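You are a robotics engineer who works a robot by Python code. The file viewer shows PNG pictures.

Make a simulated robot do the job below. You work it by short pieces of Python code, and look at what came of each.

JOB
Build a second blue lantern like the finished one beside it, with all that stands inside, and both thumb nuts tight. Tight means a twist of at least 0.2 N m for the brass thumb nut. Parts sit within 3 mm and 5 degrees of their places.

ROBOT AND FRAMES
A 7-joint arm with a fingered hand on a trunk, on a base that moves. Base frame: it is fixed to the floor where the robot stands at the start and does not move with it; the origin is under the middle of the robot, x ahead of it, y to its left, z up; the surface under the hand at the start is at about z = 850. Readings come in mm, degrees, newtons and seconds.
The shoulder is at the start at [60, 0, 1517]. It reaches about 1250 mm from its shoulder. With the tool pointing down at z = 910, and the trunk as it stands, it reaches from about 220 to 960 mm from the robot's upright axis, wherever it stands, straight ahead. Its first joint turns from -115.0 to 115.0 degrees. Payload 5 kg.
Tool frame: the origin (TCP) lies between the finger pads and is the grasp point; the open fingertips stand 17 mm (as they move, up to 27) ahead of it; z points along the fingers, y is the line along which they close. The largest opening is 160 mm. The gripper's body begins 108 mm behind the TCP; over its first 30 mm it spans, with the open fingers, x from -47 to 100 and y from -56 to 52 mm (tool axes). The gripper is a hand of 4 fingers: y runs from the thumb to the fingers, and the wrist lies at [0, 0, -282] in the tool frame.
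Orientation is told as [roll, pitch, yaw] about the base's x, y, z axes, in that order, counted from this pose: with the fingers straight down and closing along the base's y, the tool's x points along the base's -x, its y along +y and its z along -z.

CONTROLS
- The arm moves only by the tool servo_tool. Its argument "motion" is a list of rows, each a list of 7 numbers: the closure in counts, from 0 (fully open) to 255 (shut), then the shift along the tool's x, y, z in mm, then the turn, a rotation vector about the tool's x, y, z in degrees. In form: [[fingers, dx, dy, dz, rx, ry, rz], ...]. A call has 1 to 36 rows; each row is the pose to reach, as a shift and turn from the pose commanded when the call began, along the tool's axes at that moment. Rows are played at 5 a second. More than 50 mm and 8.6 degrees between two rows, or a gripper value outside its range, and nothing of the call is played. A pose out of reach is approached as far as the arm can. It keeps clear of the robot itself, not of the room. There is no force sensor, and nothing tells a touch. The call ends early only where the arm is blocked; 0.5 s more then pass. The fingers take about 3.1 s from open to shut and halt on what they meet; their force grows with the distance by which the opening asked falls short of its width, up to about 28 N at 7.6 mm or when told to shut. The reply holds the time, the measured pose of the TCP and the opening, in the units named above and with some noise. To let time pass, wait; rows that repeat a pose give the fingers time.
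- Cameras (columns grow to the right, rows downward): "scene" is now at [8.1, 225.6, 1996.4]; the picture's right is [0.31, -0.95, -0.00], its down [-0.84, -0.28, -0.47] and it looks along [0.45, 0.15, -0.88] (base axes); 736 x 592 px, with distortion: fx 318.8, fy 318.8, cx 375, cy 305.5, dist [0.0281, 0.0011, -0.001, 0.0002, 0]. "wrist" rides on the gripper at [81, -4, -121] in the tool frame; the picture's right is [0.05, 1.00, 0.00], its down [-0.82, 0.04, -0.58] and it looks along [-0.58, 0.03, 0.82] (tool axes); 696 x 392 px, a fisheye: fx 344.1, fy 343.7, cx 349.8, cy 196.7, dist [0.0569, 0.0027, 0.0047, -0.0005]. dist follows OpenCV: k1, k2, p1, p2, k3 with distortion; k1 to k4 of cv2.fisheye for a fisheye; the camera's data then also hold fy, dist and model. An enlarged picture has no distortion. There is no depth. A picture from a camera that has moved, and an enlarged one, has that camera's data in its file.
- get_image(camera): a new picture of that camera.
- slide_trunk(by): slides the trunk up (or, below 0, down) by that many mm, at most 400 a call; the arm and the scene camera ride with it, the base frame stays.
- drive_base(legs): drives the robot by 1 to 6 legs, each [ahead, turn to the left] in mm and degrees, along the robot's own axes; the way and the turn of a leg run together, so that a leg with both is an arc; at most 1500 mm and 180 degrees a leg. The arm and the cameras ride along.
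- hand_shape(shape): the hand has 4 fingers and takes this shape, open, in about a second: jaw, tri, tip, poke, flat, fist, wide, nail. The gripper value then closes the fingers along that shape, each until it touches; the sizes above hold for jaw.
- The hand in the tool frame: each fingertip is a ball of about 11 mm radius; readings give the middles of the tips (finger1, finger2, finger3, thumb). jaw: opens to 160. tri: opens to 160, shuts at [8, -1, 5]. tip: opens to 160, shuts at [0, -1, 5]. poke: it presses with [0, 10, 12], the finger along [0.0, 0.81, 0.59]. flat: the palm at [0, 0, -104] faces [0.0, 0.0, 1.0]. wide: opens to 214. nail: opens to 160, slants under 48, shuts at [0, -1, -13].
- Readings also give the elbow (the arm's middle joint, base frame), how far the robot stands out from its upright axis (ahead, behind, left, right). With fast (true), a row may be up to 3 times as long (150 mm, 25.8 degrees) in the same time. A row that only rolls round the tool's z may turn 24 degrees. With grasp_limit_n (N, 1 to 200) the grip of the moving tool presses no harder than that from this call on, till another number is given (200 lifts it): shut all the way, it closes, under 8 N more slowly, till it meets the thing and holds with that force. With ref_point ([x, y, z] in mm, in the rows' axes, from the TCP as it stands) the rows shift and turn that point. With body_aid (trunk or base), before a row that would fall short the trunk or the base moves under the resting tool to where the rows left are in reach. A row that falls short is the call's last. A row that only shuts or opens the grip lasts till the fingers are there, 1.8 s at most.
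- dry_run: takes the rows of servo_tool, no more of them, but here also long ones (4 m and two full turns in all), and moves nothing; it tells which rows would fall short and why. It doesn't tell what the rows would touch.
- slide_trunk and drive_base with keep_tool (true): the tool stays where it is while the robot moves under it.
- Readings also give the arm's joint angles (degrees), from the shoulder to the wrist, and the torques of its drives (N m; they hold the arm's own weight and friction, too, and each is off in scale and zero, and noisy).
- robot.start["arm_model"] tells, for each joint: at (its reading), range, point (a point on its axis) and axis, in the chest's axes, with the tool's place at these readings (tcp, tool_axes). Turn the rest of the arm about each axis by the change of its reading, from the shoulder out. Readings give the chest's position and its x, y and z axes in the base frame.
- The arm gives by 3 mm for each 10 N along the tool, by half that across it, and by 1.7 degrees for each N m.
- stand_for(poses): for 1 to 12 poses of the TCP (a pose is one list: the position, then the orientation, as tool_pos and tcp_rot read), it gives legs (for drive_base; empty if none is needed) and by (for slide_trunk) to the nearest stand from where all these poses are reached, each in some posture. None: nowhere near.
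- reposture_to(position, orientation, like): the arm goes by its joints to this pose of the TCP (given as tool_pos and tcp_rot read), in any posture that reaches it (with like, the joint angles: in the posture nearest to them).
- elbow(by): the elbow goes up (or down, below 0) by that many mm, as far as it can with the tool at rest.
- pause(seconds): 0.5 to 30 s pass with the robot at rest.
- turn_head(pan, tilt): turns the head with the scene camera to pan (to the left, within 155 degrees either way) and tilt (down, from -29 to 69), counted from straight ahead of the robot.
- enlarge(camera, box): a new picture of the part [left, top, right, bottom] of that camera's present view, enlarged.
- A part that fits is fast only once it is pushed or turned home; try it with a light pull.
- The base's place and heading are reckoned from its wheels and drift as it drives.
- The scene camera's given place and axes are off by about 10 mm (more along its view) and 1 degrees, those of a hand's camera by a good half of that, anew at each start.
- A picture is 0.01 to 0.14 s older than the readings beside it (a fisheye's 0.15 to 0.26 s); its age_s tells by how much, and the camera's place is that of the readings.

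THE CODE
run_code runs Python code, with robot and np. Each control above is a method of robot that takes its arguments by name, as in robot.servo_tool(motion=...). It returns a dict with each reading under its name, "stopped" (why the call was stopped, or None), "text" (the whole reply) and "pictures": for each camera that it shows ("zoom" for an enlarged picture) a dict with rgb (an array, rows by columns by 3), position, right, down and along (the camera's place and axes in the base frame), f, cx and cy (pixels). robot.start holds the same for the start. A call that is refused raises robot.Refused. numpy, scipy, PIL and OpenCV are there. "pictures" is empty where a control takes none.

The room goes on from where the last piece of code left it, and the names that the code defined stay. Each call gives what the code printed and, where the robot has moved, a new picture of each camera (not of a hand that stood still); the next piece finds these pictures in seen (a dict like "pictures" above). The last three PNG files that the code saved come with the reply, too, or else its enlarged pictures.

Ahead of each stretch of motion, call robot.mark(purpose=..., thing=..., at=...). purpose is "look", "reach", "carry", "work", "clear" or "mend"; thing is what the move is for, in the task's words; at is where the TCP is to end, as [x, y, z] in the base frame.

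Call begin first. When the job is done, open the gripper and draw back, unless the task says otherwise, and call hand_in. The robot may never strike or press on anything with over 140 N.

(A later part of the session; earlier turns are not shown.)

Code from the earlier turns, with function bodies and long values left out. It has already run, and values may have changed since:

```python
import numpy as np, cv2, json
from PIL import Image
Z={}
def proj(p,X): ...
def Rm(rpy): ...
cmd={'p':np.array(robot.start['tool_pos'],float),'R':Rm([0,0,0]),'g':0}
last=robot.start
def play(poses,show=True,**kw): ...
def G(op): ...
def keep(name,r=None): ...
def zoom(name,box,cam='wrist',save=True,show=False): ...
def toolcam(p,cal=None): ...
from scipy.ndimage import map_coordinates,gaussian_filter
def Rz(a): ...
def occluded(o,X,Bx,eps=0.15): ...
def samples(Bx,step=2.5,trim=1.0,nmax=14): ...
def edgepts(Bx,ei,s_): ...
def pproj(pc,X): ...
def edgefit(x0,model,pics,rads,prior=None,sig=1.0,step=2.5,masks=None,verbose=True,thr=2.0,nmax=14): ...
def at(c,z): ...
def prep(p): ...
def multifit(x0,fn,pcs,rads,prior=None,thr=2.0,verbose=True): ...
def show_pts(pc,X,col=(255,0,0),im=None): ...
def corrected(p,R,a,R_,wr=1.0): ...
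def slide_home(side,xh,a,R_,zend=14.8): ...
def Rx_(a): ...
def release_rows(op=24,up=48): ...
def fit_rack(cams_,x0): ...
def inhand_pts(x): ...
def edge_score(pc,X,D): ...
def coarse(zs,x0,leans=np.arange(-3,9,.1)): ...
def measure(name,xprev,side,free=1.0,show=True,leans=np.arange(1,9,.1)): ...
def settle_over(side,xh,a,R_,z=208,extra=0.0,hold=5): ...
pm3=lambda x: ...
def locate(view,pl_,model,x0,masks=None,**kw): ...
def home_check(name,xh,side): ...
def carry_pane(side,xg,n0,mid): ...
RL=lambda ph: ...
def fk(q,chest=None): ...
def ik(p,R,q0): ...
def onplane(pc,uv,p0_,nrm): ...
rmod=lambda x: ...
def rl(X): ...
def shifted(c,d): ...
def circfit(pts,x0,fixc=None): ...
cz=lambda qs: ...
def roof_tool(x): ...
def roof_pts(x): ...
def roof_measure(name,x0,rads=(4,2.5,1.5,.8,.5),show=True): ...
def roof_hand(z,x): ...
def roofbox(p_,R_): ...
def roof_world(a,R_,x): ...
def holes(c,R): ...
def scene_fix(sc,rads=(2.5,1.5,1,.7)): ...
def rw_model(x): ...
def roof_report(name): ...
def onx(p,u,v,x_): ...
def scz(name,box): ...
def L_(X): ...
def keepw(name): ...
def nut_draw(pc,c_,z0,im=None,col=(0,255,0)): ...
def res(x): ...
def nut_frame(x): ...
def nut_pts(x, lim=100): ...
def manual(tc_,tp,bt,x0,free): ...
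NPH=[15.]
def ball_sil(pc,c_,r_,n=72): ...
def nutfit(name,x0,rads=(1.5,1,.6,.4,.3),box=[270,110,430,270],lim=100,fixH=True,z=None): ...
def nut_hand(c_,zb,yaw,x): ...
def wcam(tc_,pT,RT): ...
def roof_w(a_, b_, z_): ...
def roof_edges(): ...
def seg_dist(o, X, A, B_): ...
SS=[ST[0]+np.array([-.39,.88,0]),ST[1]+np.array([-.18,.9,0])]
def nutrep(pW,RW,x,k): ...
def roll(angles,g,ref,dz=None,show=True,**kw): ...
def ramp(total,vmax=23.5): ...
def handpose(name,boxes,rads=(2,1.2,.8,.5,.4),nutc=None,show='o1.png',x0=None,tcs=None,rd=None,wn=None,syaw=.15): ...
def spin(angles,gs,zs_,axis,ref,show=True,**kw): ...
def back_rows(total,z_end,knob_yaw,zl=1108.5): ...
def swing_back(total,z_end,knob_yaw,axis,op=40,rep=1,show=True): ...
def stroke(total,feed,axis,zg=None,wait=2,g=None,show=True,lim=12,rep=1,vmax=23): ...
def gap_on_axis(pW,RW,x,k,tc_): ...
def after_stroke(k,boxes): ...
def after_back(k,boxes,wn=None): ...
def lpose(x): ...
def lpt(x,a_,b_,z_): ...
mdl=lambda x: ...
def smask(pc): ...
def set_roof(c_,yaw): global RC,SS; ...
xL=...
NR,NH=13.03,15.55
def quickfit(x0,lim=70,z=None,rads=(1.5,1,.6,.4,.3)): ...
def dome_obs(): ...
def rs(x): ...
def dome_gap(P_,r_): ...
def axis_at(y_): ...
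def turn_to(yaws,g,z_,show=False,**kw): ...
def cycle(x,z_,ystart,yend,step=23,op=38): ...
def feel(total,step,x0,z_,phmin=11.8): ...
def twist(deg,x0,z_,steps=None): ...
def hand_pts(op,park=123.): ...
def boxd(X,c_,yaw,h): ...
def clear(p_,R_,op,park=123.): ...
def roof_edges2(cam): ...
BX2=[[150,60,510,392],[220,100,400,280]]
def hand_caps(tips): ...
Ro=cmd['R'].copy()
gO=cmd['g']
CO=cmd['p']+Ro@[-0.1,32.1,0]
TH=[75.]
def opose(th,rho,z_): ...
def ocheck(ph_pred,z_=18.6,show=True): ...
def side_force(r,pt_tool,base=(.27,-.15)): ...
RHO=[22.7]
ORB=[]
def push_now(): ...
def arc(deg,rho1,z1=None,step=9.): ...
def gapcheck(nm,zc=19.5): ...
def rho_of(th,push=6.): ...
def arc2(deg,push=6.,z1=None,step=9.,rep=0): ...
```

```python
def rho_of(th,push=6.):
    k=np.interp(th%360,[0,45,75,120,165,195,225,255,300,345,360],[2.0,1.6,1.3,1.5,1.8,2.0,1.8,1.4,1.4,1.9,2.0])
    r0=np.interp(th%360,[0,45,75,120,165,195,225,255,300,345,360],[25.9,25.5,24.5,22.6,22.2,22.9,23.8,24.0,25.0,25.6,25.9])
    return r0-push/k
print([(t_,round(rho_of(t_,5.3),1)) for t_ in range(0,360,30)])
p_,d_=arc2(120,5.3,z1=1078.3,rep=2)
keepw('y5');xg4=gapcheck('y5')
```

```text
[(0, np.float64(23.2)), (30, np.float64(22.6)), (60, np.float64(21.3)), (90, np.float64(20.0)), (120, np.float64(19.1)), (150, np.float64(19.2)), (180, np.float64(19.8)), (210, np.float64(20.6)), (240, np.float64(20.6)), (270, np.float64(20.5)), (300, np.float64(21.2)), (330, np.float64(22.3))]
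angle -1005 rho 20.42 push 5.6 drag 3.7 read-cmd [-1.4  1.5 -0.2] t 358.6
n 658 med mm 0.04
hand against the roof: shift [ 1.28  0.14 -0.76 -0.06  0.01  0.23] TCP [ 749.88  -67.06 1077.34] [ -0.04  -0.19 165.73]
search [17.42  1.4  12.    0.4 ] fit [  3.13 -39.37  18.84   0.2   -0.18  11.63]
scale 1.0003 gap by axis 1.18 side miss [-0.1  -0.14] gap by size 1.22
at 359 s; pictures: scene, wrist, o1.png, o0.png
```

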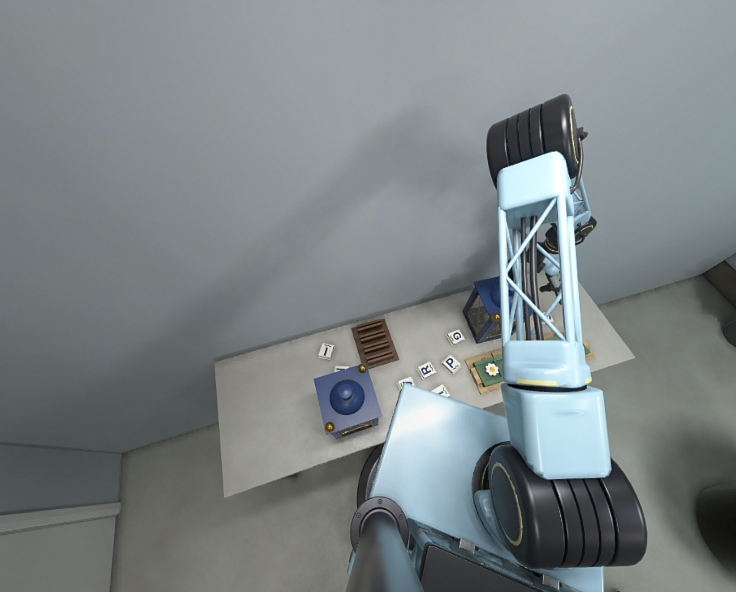

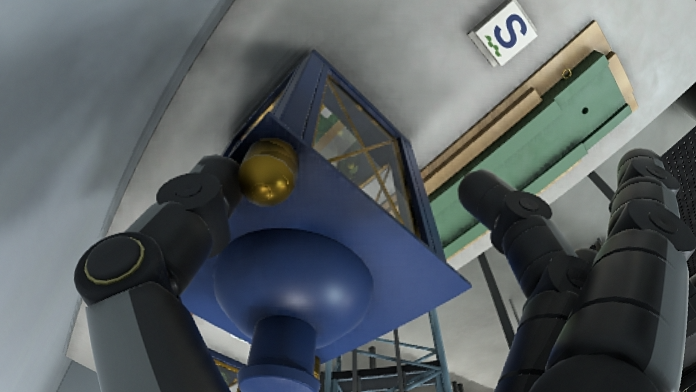

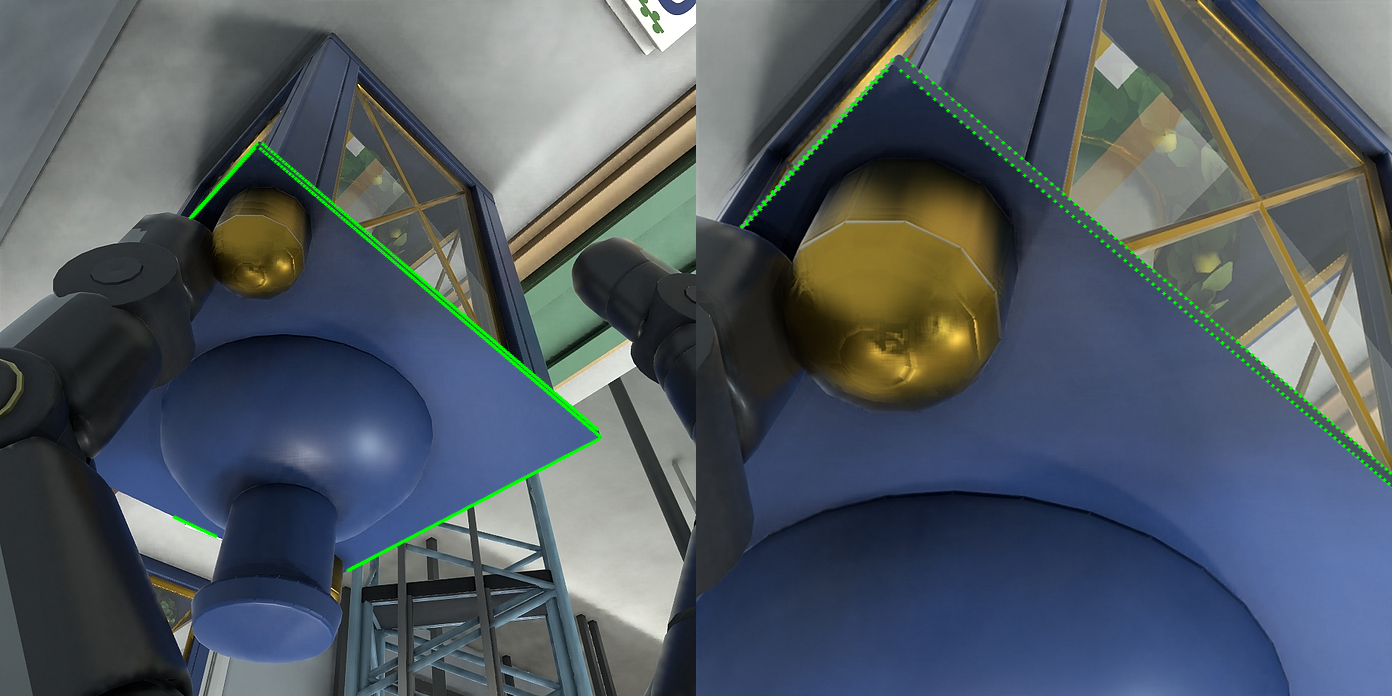

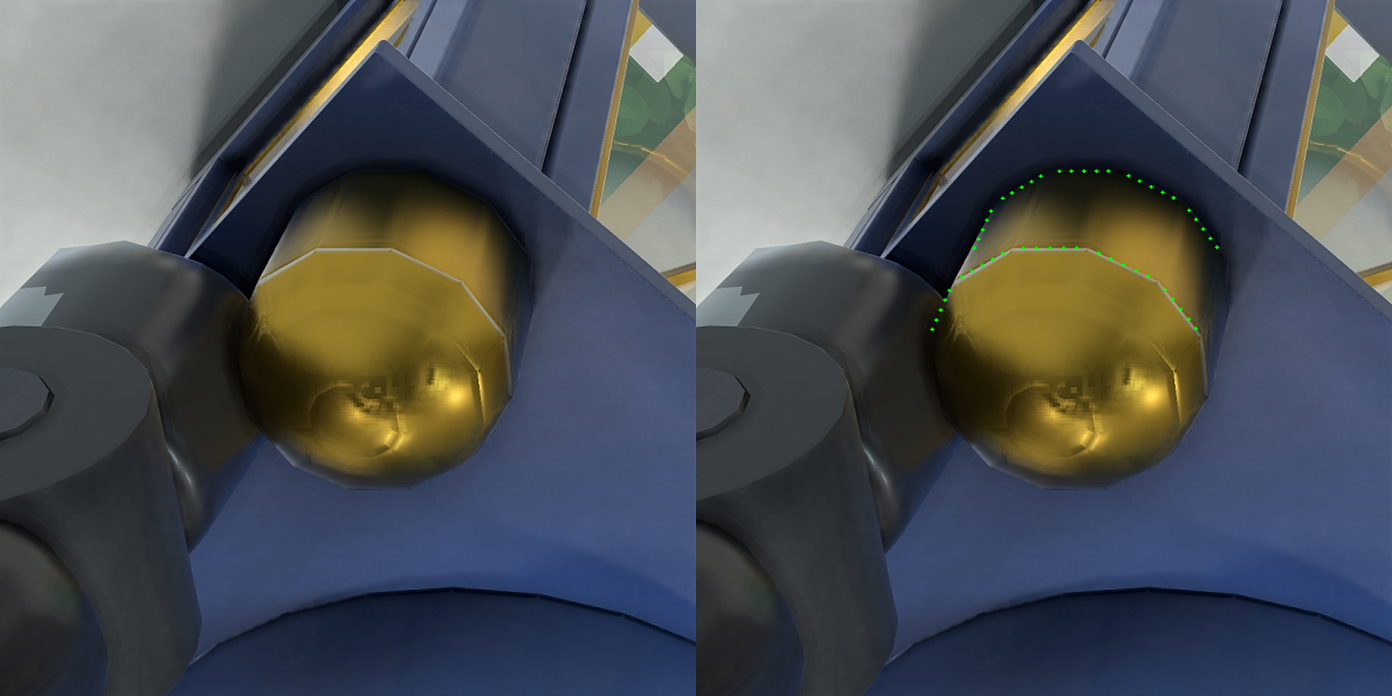

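```python
p_,d_=arc2(8,5.3,step=4,rep=2);keepw('y6');xg5=gapcheck('y6');imA=Z['y6z']['rgb']
p_,d_=arc2(8,5.3,step=4,rep=2);keepw('y7');xg6=gapcheck('y7')
Image.fromarray(np.hstack([Z['y5z']['rgb'][130:560,170:600],imA[130:560,170:600],Z['y7z']['rgb'][130:560,170:600]])).save('o2.png')
```

```text
angle -1013 rho 20.93 push 6.0 drag 4.5 read-cmd [-2.6  3.4 -0.3] t 359.6
n 641 med mm 0.04
hand against the roof: shift [ 2.18 -0.73 -0.97 -0.12  0.04  0.31] TCP [ 752.48  -66.43 1077.03] [ -0.08  -0.21 165.71]
search [17.03  1.4  19.5   0.4 ] fit [  0.74 -38.    18.5    0.04  -0.28  20.03]
scale 1.0005 gap by axis 1.21 side miss [-0.15 -0.22] gap by size 1.28
angle -1021 rho 21.4 push 7.2 drag 3.6 read-cmd [-1.6  3.   1.2] t 360.5
n 575 med mm 0.04
hand against the roof: shift [ 2.25  0.2  -1.99 -0.12  0.06  0.39] TCP [ 756.35  -66.8  1077.51] [ -0.06  -0.23 165.69]
search [14.19  0.8   7.5   0.  ] fit [ -2.99 -37.91  19.48   0.17  -0.16   7.19]
scale 0.9999 gap by axis 0.81 side miss [0.13 0.2 ] gap by size 0.79
at 361 s; pictures: scene, wrist, o1.png, o0.png, o2.png
```

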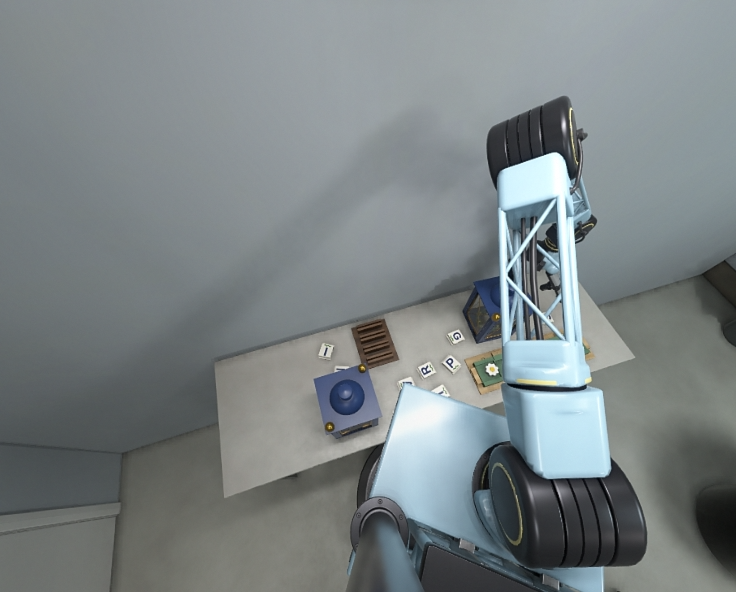

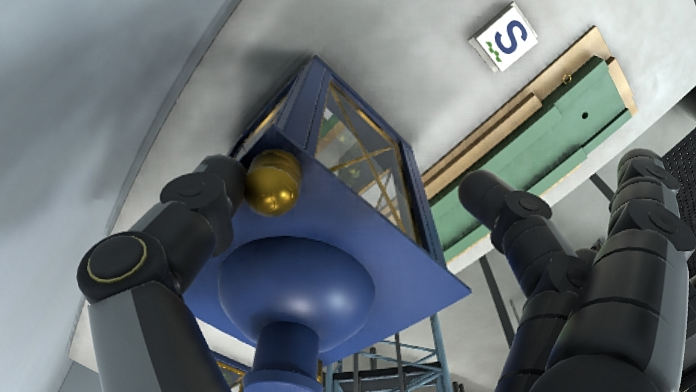

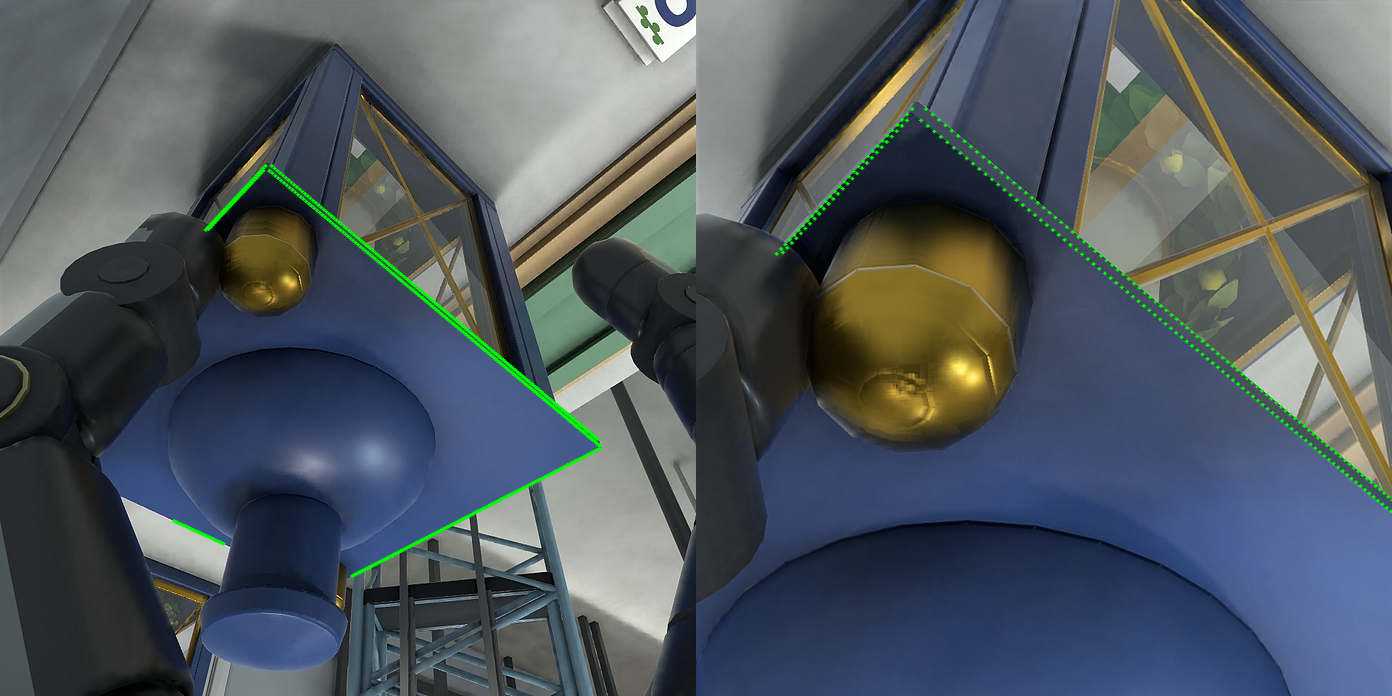

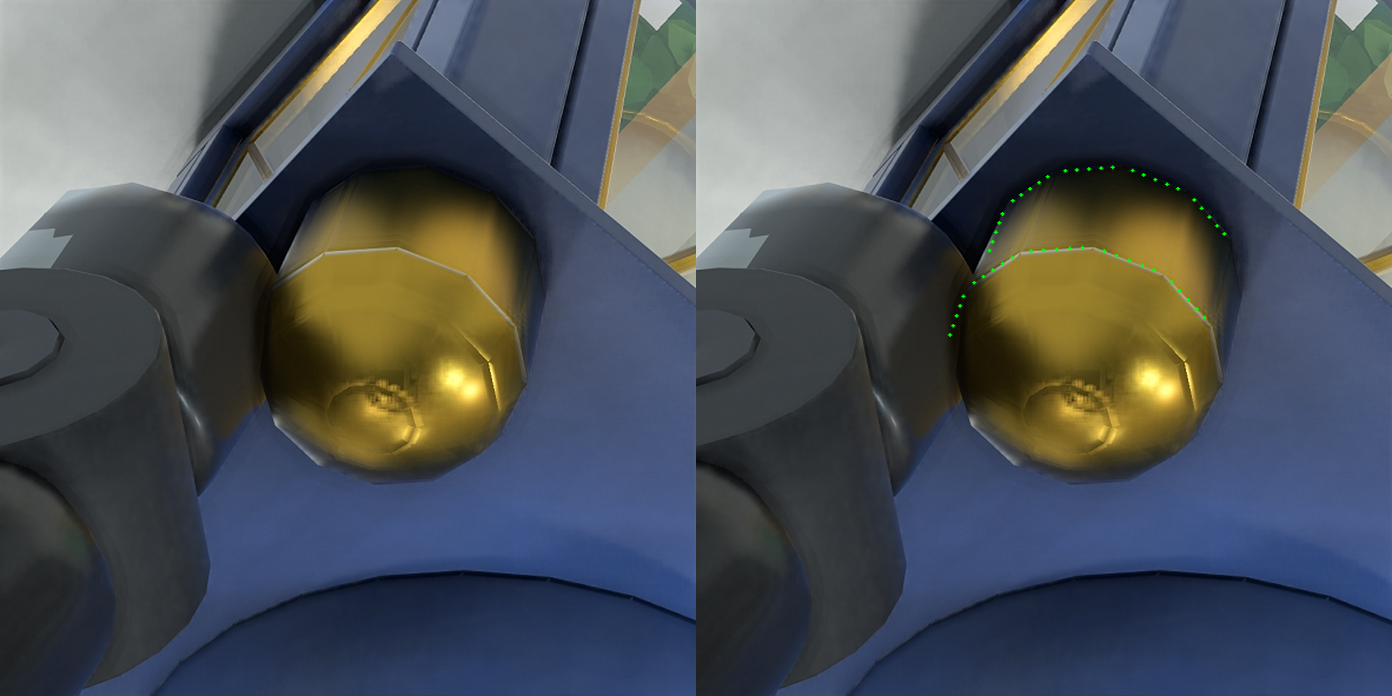

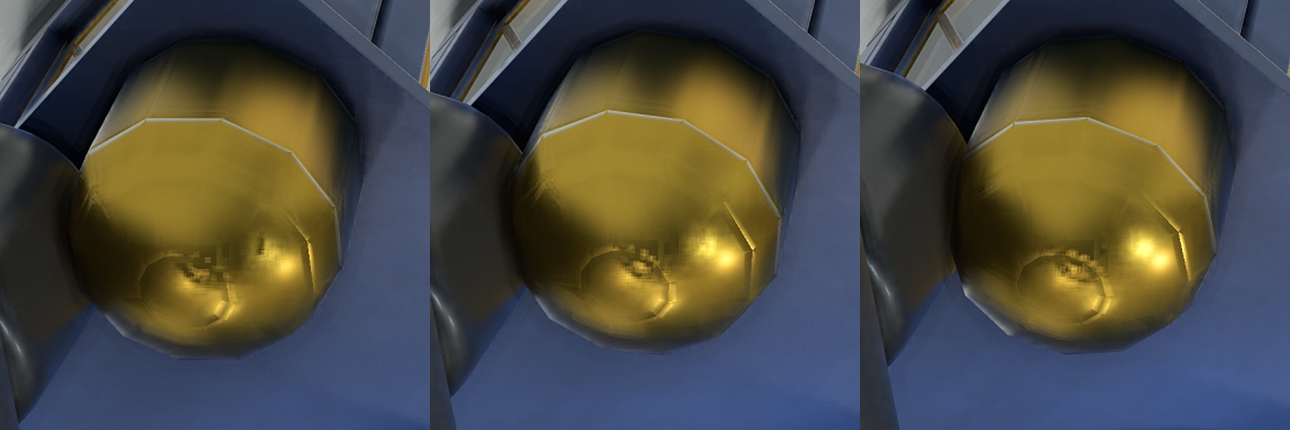

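```python
import inspect
robot.mark(purpose="work",thing="far brass thumb nut",at=[751,-67,1078])
p_,d_=arc2(164,push=4.8,z1=1078.1)
if abs(d_)<5.5 and p_<8.5:
    p_,d_=arc2(180,push=4.8,rep=1)
print(last['joint torques'],last['tool_pos'])
```

```text
angle -1185 rho 20.57 push -0.1 drag 18.8 read-cmd [ 6.1 -3.6  4.3] t 364.8
[-2.72, -31.02, -4.6, 3.36, -2.77, 4.07, -1.05] [745.5, -111.9, 1082.4]
at 365 s; pictures: scene, wrist
```

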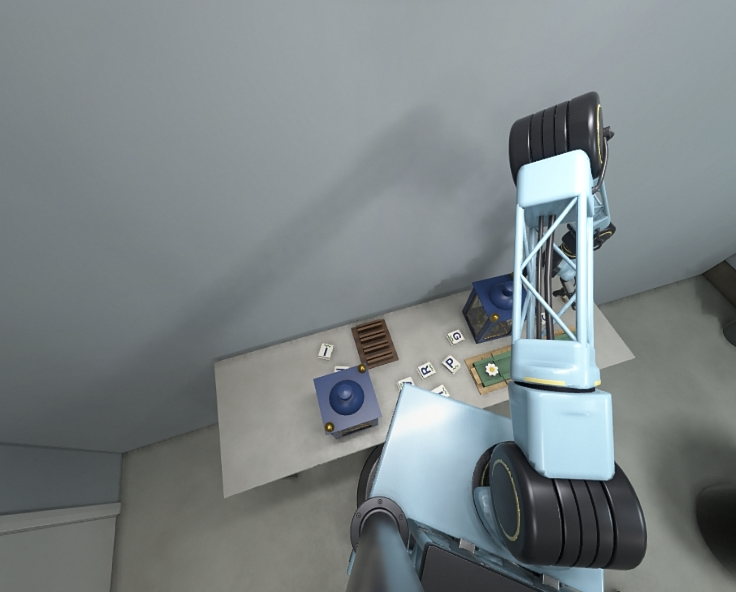

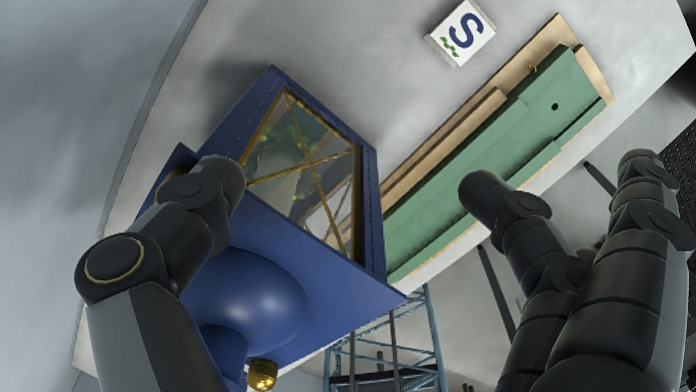

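```python
keep('e1')
print(last['text'] if 'text' in last else last)
scz('e1z',[440,250,560,370])
zw=zoom('e1w',[60,40,420,392])
Image.fromarray(zw['rgb']).save('o1.png')
```

```text
time: 364.8
tool_pos: [745.5, -111.9, 1082.4]
tcp_rot: [-0.6, 0.6, 162.8]
opening: 96.4
shape: tip
fingertips: [[29.9, 124.1, -14.8], [0.1, 58.1, 6.9], [-30.3, 123.7, -13.6], [0.1, -62.5, 3.5]]
joint angles: [-17.7, 65.4, -38.3, 96.0, 60.1, 41.0, 54.4]
joint torques: [-2.72, -31.02, -4.6, 3.36, -2.77, 4.07, -1.05]
elbow: [510.1, 115.4, 1694.0]
joints allow a turn about the tool's z of: [120.0, -310.0]
trunk travel left (down, up): [-872.0, 118.0]
robot x, y, heading: [1.0, 3.4, 0.1]
stands out: [850.0, 310.0, 357.0, 350.0]
chest position: [1.0, -0.4, 1518.2]
chest axes: [[1.0, 0.0, -0.001], [0.0, 1.0, 0.0003], [0.001, -0.0003, 1.0]]
head pan, tilt: [18.2, 61.9]
at 365 s; pictures: e1w.png, o1.png
```

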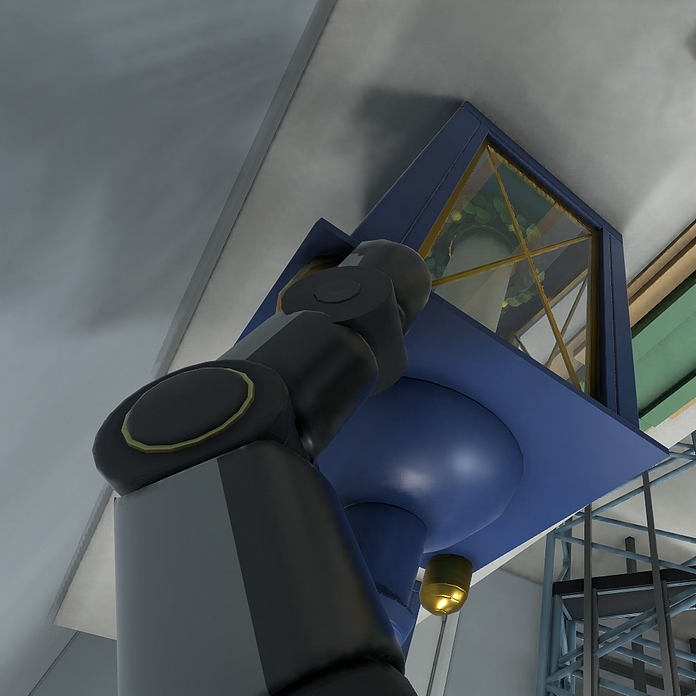

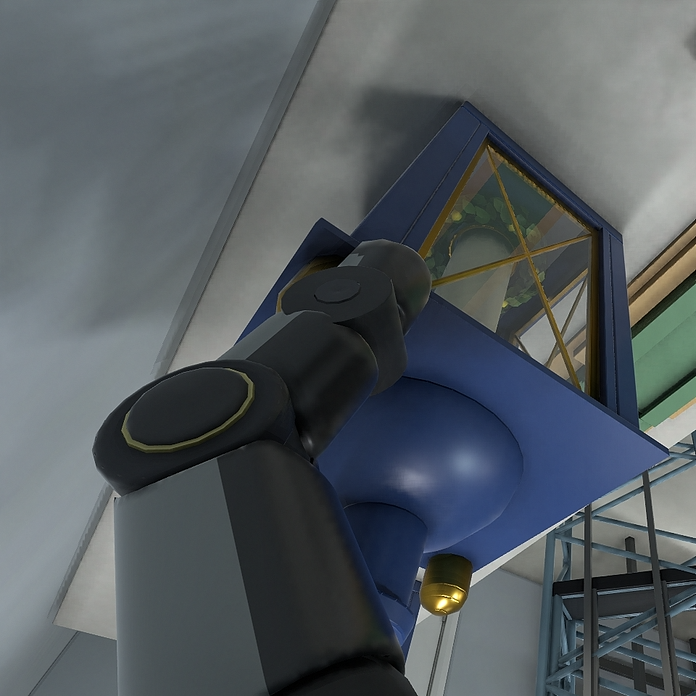

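```python
ps=scz('e1z',[450,255,560,365]);Image.fromarray(ps['rgb']).save('o0.png')
print('force of hand',side_force(last,np.array([0,-62,4.])))
pT=np.array(last['tool_pos']);RT=Rm(last['tcp_rot'])
print('thumb',pT+RT@np.array([0,-62.5,3.5]),'cmd thumb',cmd['p']+cmd['R']@np.array([0,-62.5,3.5]))
tcs=[toolcam(prep(zoom('e1a',[100,40,460,392],save=False)))]
o=tcs[0]['position'];Xr,Dr=roof_edges2(pT+RT@o)
im=show_pts(tcs[0],(Xr-(pT+[1.3,-.7,-1]))@RT,(0,255,0));Image.fromarray(im).save('o2.png')
print(xL if 'xL' in globals() else None)
```

```text
force of hand [-18.151   4.718]
thumb [ 764.02   -52.172 1079.555] cmd thumb [ 755.564  -47.88  1074.6  ]
[668.209 -10.632 848.808   0.638   0.405  33.596]
at 365 s; pictures: o0.png, o2.png
```

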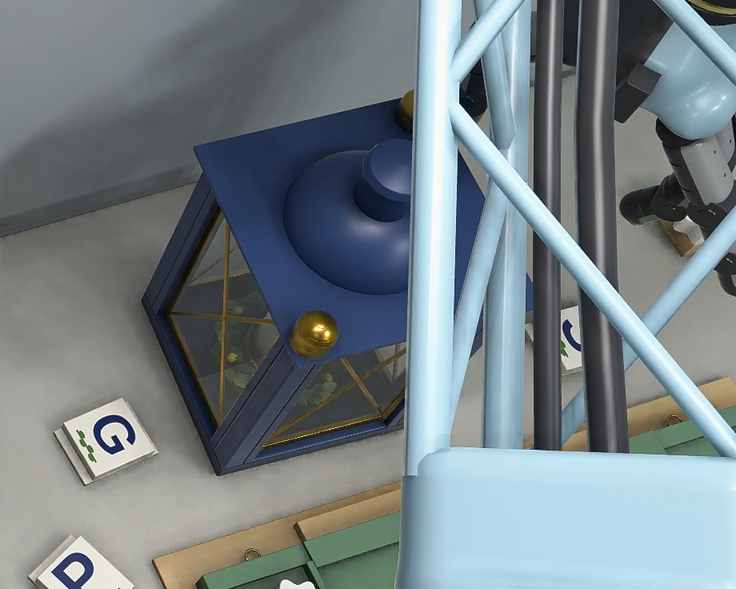

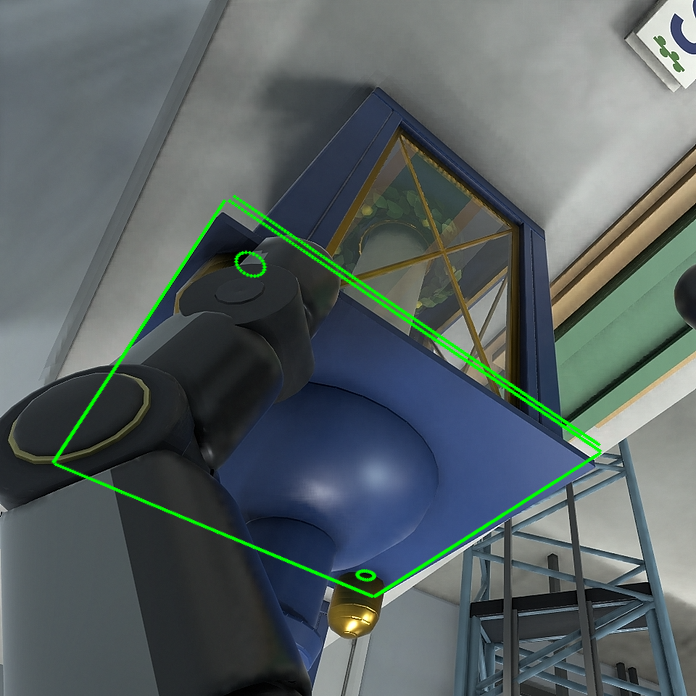

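```python
wc=wcam(tcs[0],pT+[1.3,-.7,-1],RT)
x1=edgefit(xL,mdl,[lambda x:ps],[8,5,3,2,1.2,.8],masks=[lambda uv,X:uv[:,0]<400])
print('scene',x1.round(2),'was',xL.round(2))
pW,RW,wcs=handpose('e1h',[[100,40,460,392]],rads=(8,6,4,2,1.2,.8,.5),x0=np.array([6,-1,-3.,0,0,0]),syaw=3,wn=[SS[0]],show='o1.png')
Bx,Rw,pw=mdl(x1);ei,s_=samples(Bx,2.5,nmax=30);X,D=edgepts(Bx,ei,s_);v=~occluded(Rw.T@(ps['position']-pw),X,Bx)
Image.fromarray(show_pts(ps,X[v]@Rw.T+pw,(0,255,0))).save('o0.png')
```

```text
[(188, 0.3)]
scene [659.29  -8.98 854.16   0.37   1.47  33.16] was [668.21 -10.63 848.81   0.64   0.41  33.6 ]
n 397 med mm 0.05
hand against the roof: shift [ 5.29 -3.66 -6.04  0.55  0.64  0.46] TCP [ 750.79 -115.56 1076.36] [ -0.94  -0.17 163.26]
at 365 s; pictures: o1.png, o0.png
```

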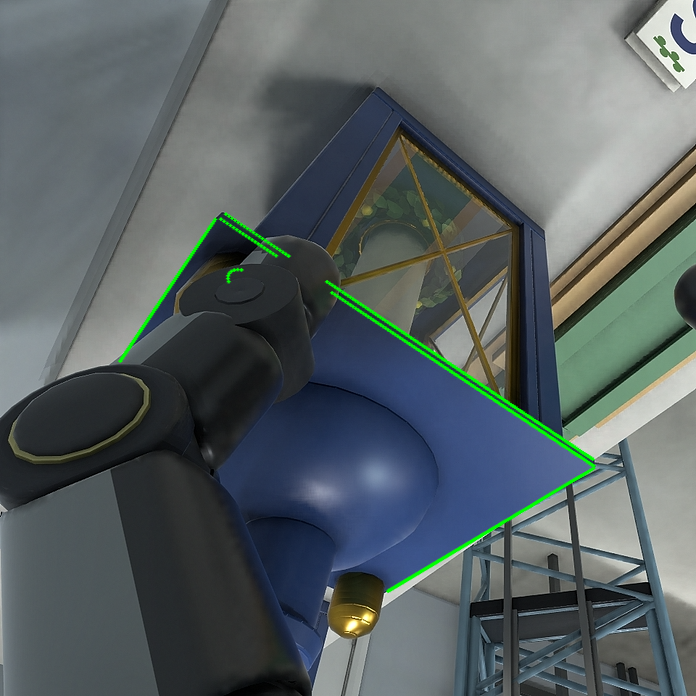

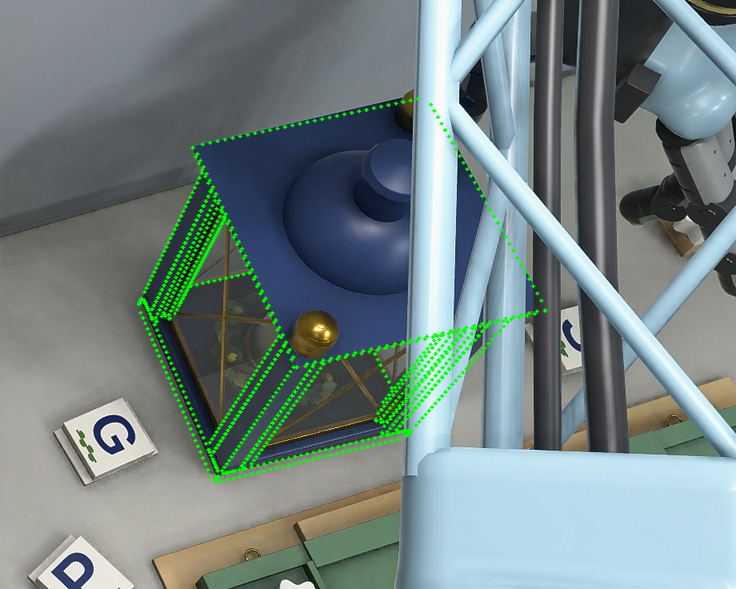

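```python
robot.mark(purpose="mend",thing="blue lantern",at=[751,-116,1080])
p0=cmd['p'].copy();p1=at(CO+28.3*np.array([np.cos(np.radians(283.7)),np.sin(np.radians(283.7)),0]),1078.1)
Pp=[(p0+(p1-p0)*s+[0,0,dz],Ro,gO) for s,dz in [(.2,0),(.4,0),(.55,0),(.7,.2),(.82,.6),(.92,1.2),(1,2.),(1,2.)]]
play(Pp);TH[0]=-1185+28.7;RHO[0]=28.3
print('force',side_force(last,np.array([0,-62,4.])),np.array(last['tool_pos'])-cmd['p'],last['joint torques'])
keep('e2')
pW,RW,wcs=handpose('e2h',[[100,40,460,392]],rads=(5,3,2,1.2,.8,.5),x0=np.array([1.3,-.7,-1.,0,0,0]),syaw=3,wn=[SS[0]],show='o1.png')
ps=scz('e2z',[450,255,560,365])
x1=edgefit(xL,mdl,[lambda x:ps],[5,3,2,1.2,.8],masks=[lambda uv,X:uv[:,0]<400],prior=lambda x:np.r_[(x[2]-xL[2])*10,(x[3:5]-xL[3:5])*10]);print(x1.round(2),xL.round(2))
Bx,Rw,pw=mdl(xL);ei,s_=samples(Bx,2.5,nmax=30);X,D=edgepts(Bx,ei,s_);v=~occluded(Rw.T@(ps['position']-pw),X,Bx)
Image.fromarray(show_pts(ps,X[v]@Rw.T+pw,(0,255,0))).save('o0.png')
```

```text
t 366.6 stopped None pos [751.4, -117.7, 1081.6] nt [ 530.214  545.279 1081.6  ] rot [-0.1, 0.0, 165.1] open 96.5
  cmd [ 751.414 -115.875 1080.1  ] [  0.   0. 165.] q [-17.6, 66.5, -39.3, 94.0, 59.2, 42.7, 53.5] 
  tau [0.28, -38.82, -11.11, -7.01, 0.19, -0.04, 0.01] tips [[29.9, 124.1, -14.8], [0.1, 58.1, 6.9], [-30.3, 123.7, -13.6], [0.0, -61.5, 2.9]] elbow [517.6, 116.5, 1689.3] 484.0 chest 1518.0
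force [-0.474  0.115] [-0.014 -1.825  1.5  ] [0.28, -38.82, -11.11, -7.01, 0.19, -0.04, 0.01]
n 417 med mm 0.04
hand against the roof: shift [ 2.21  1.82 -3.17 -0.    0.05  0.33] TCP [ 753.61 -115.88 1078.43] [ -0.08  -0.05 165.43]
[(242, 0.19)]
[668.14 -10.63 848.8    0.6    0.44  33.54] [668.21 -10.63 848.81   0.64   0.41  33.6 ]
at 367 s; pictures: scene, wrist, o1.png, o0.png
```

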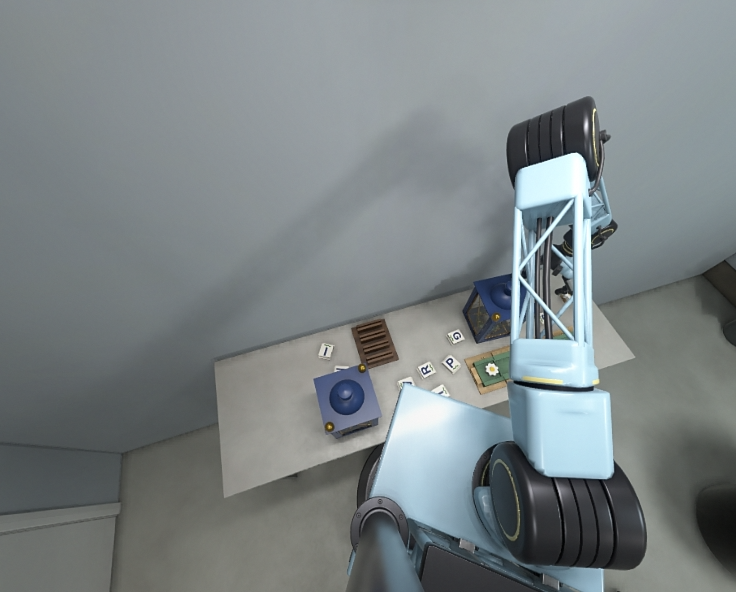

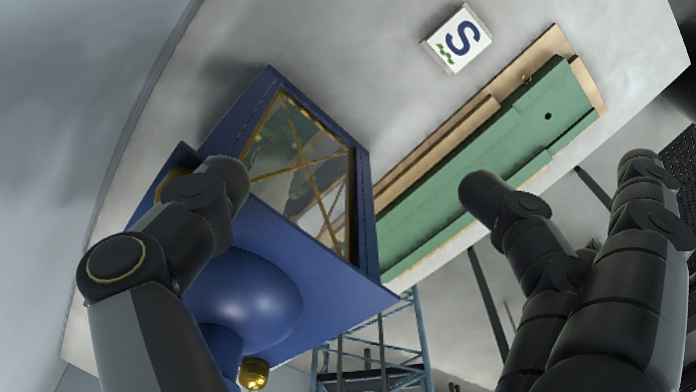

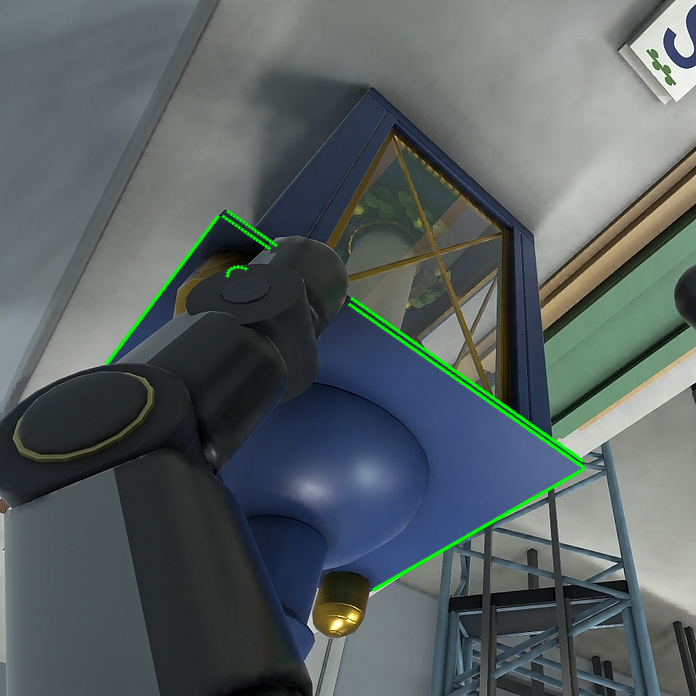

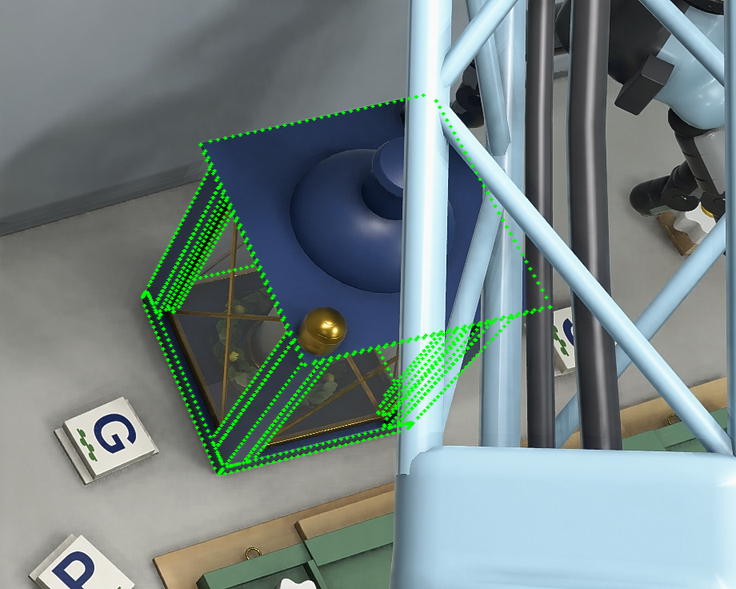

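```python
AXf2=np.array([760.5,-29.2,0])
def around(th,op,rho,z_):
    thumb=AXf2+rho*np.array([np.cos(np.radians(th)),np.sin(np.radians(th)),0]);return (at(thumb-Ro@np.array([0,-13-op/2,0]),z_),Ro,G(op))
ths=np.linspace(290,435,9);ops=[96,90,82,74,66,58,50,44,40];rh=[31,32,32,32,32,32,32,32,32]
Pp=[around(t_,o_,r_,z_) for t_,o_,r_,z_ in zip(ths,ops,rh,[1081,1081.5,1081.5,1081.5,1081.5,1081.5,1081,1080.5,1080])]
print(cmd['p'])
for (p_,R_,g_),o_ in zip(Pp,ops): print(p_.round(1),clear(p_+[2,0,-1.7],R_,o_))
print(SS)
```

```text
[ 751.414 -115.875 1080.1  ]
[ 755.3 -117.3 1081. ] {'body': 18.5, 'roof': 9.8, 'knob': 73.8, 'dome': 51.7, 'nutA': 181.4, 'S': 202.4, 'flower': 221.7, 'sign': 196.7, 'wall': 81.1}
[ 765.2 -110.4 1081.5] {'body': 20.1, 'roof': 11.4, 'knob': 81.8, 'dome': 58.5, 'nutA': 185.7, 'S': 203.2, 'flower': 219.8, 'sign': 202.1, 'wall': 70.3}
[ 773.1  -99.1 1081.5] {'body': 18.8, 'roof': 9.9, 'knob': 82.9, 'dome': 62.5, 'nutA': 185.6, 'S': 205.1, 'flower': 220.0, 'sign': 203.5, 'wall': 58.7}
[ 778.4  -86.1 1081.5] {'body': 18.1, 'roof': 7.9, 'knob': 78.6, 'dome': 64.2, 'nutA': 183.7, 'S': 208.8, 'flower': 222.4, 'sign': 205.6, 'wall': 46.7}
[ 780.6  -72.2 1081.5] {'body': 18.5, 'roof': 8.9, 'knob': 73.4, 'dome': 63.6, 'nutA': 180.3, 'S': 214.1, 'flower': 226.8, 'sign': 207.8, 'wall': 36.6}
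[ 779.6  -58.5 1081.5] {'body': 19.9, 'roof': 11.2, 'knob': 68.2, 'dome': 60.7, 'nutA': 175.3, 'S': 219.7, 'flower': 232.8, 'sign': 209.7, 'wall': 29.1}
[ 775.6  -45.9 1081. ] {'body': 20.1, 'roof': 11.2, 'knob': 62.8, 'dome': 55.5, 'nutA': 168.9, 'S': 219.6, 'flower': 239.2, 'sign': 210.5, 'wall': 24.7}
[ 768.9  -36.2 1080.5] {'body': 17.9, 'roof': 9.3, 'knob': 58.1, 'dome': 48.4, 'nutA': 161.6, 'S': 219.8, 'flower': 245.7, 'sign': 210.2, 'wall': 24.3}
[ 760.2  -30.2 1080. ] {'body': 12.4, 'roof': 4.8, 'knob': 54.2, 'dome': 37.4, 'nutA': 153.9, 'S': 220.2, 'flower': 251.4, 'sign': 208.7, 'wall': 27.6}
[array([577.771,   8.39 ,   0.   ]), array([762.636, -29.497,   0.   ])]
at 367 s; pictures: none, as the robot has not moved
```

```python
robot.mark(purpose="reach",thing="far brass thumb nut",at=[760,-30,1080])
play(Pp+[Pp[-1]]*2);keep('f1')
d=np.array([0,-1,0]);u,v=proj(toolcam(Z['y1w']),[0,-1,10])[0];print(u,v)
zn=zoom('f1z',[u-70,v-70,u+70,v+70],save=False);Image.fromarray(zn['rgb']).save('o2.png')
pW,RW,wcs=handpose('f1h',[[150,60,510,392],[260,100,440,280]],rads=(3,2,1.2,.8,.5,.4,.3),nutc=[[0,-1,20]],x0=np.array([1.5,0,-2.,0,0,.3]),syaw=.4,wn=[SS[0]],show='o1.png')
print('stud in tool',(at(SS[1],1057.3)-pW)@RW,'act-cmd',pW-cmd['p'])
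```

```text
t 369.3 stopped None pos [761.0, -29.3, 1081.4] nt [ 590.968  480.351 1081.4  ] rot [-0.1, 0.0, 165.1] open 40.7
  cmd [ 760.241  -30.166 1080.   ] [  0.   0. 165.] q [-24.7, 66.2, -39.3, 94.2, 58.9, 42.6, 60.7] 
  tau [0.38, -38.81, -11.71, -7.06, 0.14, 0.05, 0.04] tips [[29.4, 122.5, -13.3], [0.3, 30.3, 6.1], [-29.9, 122.0, -11.8], [0.2, -33.0, 3.8]] elbow [495.6, 171.7, 1687.8] 499.0 chest 1515.5
353.95475908136643 182.3685887170216
n 357 med mm 0.02
hand against the roof: shift [ 1.28  0.02 -0.8  -0.08 -0.04  0.38] TCP [ 762.28  -29.28 1080.6 ] [ -0.04   0.06 165.48]
stud in tool [ 0.373  0.136 23.301] act-cmd [2.04  0.887 0.601]
at 369 s; pictures: scene, wrist, o2.png, o1.png
```

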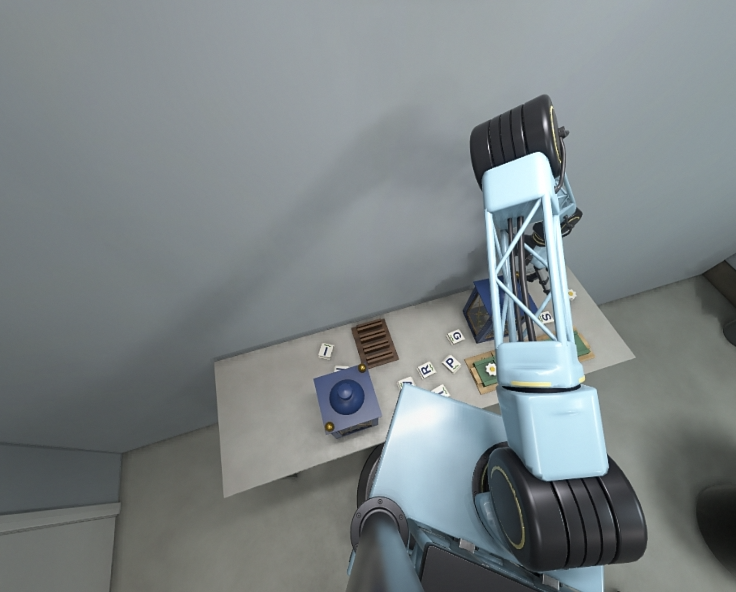

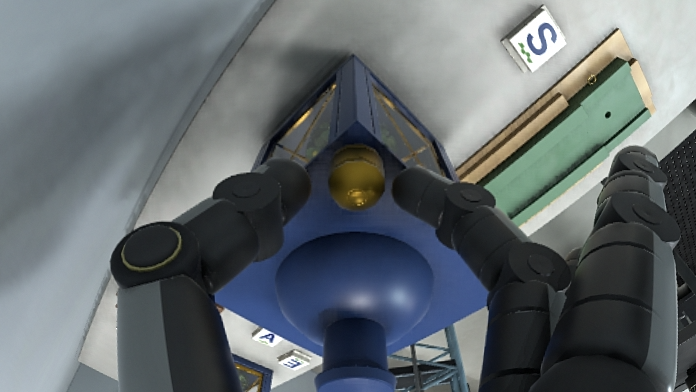

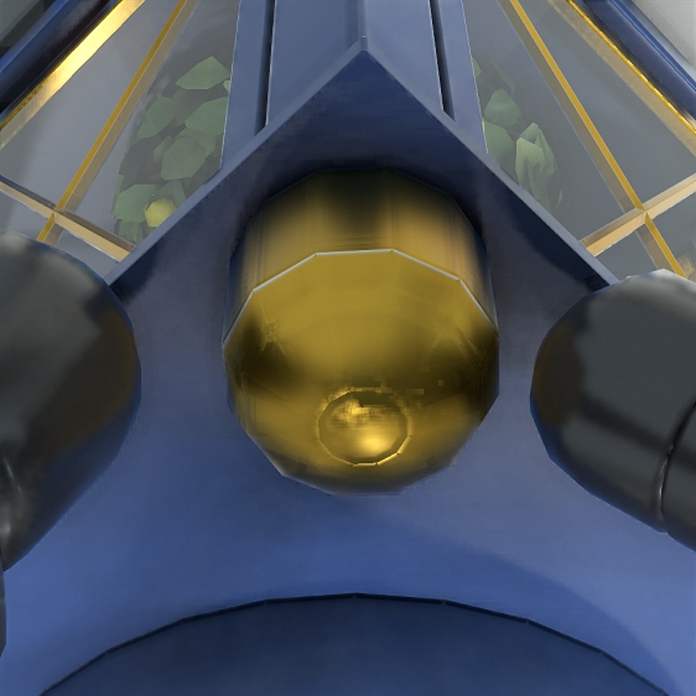

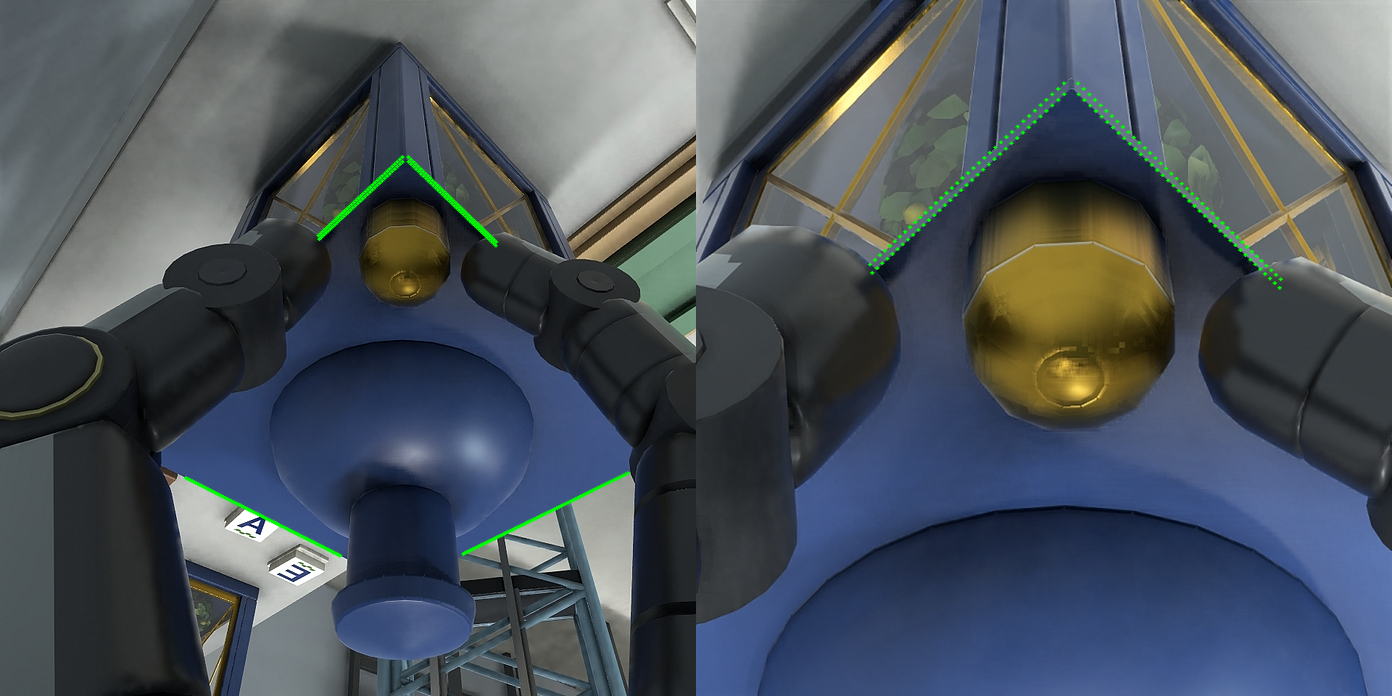

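```python
from scipy.ndimage import map_coordinates
def gap2(nm,pW,RW):
    u,v=proj(toolcam(Z['y1w']),[0,-1,10])[0]
    zn=zoom(nm+'z',[u-55,v-60,u+55,v+50],save=False);tc_=toolcam(prep(zn));NPH[0]=15;res_=[]
    rd_=tc_['_g1'][2]-gaussian_filter(tc_['_g1'][2],3)
    for gp in np.arange(-1,3.1,.2):
        c_=(at(SS[1],1057.3+gp)-pW)@RW
        for ph in np.arange(0,30,1.5):
            for dy in(-.8,-.4,0,.4,.8):
                uv=pproj(tc_,nut_pts(np.r_[c_+[0,dy,0],0,0,ph],60)[0]);res_.append((map_coordinates(rd_,uv.T[::-1],order=1).mean(),gp,ph,dy))
    b=max(res_);c_=(at(SS[1],1057.3+b[1])-pW)@RW;x0=np.r_[c_+[0,b[3],0],0,0,b[2],NR,NH]
    x=multifit(x0,lambda x:nut_pts(x,75),[tc_],[.4,.3],prior=lambda x:np.r_[(x[6]-NR)*50,(x[7]-NH)*50,x[3]*3,x[4]*3,(x[2]-c_[2])*2],verbose=False)
    print('search',np.round(b,2),'fit',x[:6].round(2));gap_on_axis(pW,RW,x,1,tc_)
    Image.fromarray(np.hstack([tc_['rgb'],show_pts(tc_,nut_pts(x,75)[0],(0,255,0))])).save('o0.png');return x
xf=gap2('f1',pW,RW)
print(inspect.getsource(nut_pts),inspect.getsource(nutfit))
```

```text
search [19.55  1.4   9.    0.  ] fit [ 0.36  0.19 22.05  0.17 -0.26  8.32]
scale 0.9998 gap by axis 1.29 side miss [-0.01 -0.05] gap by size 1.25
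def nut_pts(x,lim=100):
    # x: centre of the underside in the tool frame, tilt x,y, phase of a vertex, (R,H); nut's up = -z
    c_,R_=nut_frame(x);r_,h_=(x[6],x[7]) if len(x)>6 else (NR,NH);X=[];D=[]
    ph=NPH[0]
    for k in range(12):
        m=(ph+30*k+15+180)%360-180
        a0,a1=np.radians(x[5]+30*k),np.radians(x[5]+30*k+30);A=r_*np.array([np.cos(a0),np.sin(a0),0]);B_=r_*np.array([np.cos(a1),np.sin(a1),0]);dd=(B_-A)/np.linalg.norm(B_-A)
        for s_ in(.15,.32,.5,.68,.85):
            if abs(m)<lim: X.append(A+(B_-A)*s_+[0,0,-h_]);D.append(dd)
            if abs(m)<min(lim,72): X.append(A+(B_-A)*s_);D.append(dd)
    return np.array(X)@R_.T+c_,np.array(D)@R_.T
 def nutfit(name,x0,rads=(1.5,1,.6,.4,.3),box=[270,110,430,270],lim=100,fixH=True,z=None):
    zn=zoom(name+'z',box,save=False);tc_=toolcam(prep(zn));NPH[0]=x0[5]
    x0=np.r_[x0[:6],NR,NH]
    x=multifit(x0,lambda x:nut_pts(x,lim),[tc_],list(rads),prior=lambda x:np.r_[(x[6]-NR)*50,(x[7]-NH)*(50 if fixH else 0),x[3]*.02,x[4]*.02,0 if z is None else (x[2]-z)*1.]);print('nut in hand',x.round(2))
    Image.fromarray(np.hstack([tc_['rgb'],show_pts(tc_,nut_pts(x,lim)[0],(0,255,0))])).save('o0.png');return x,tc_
at 369 s; pictures: o0.png
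```

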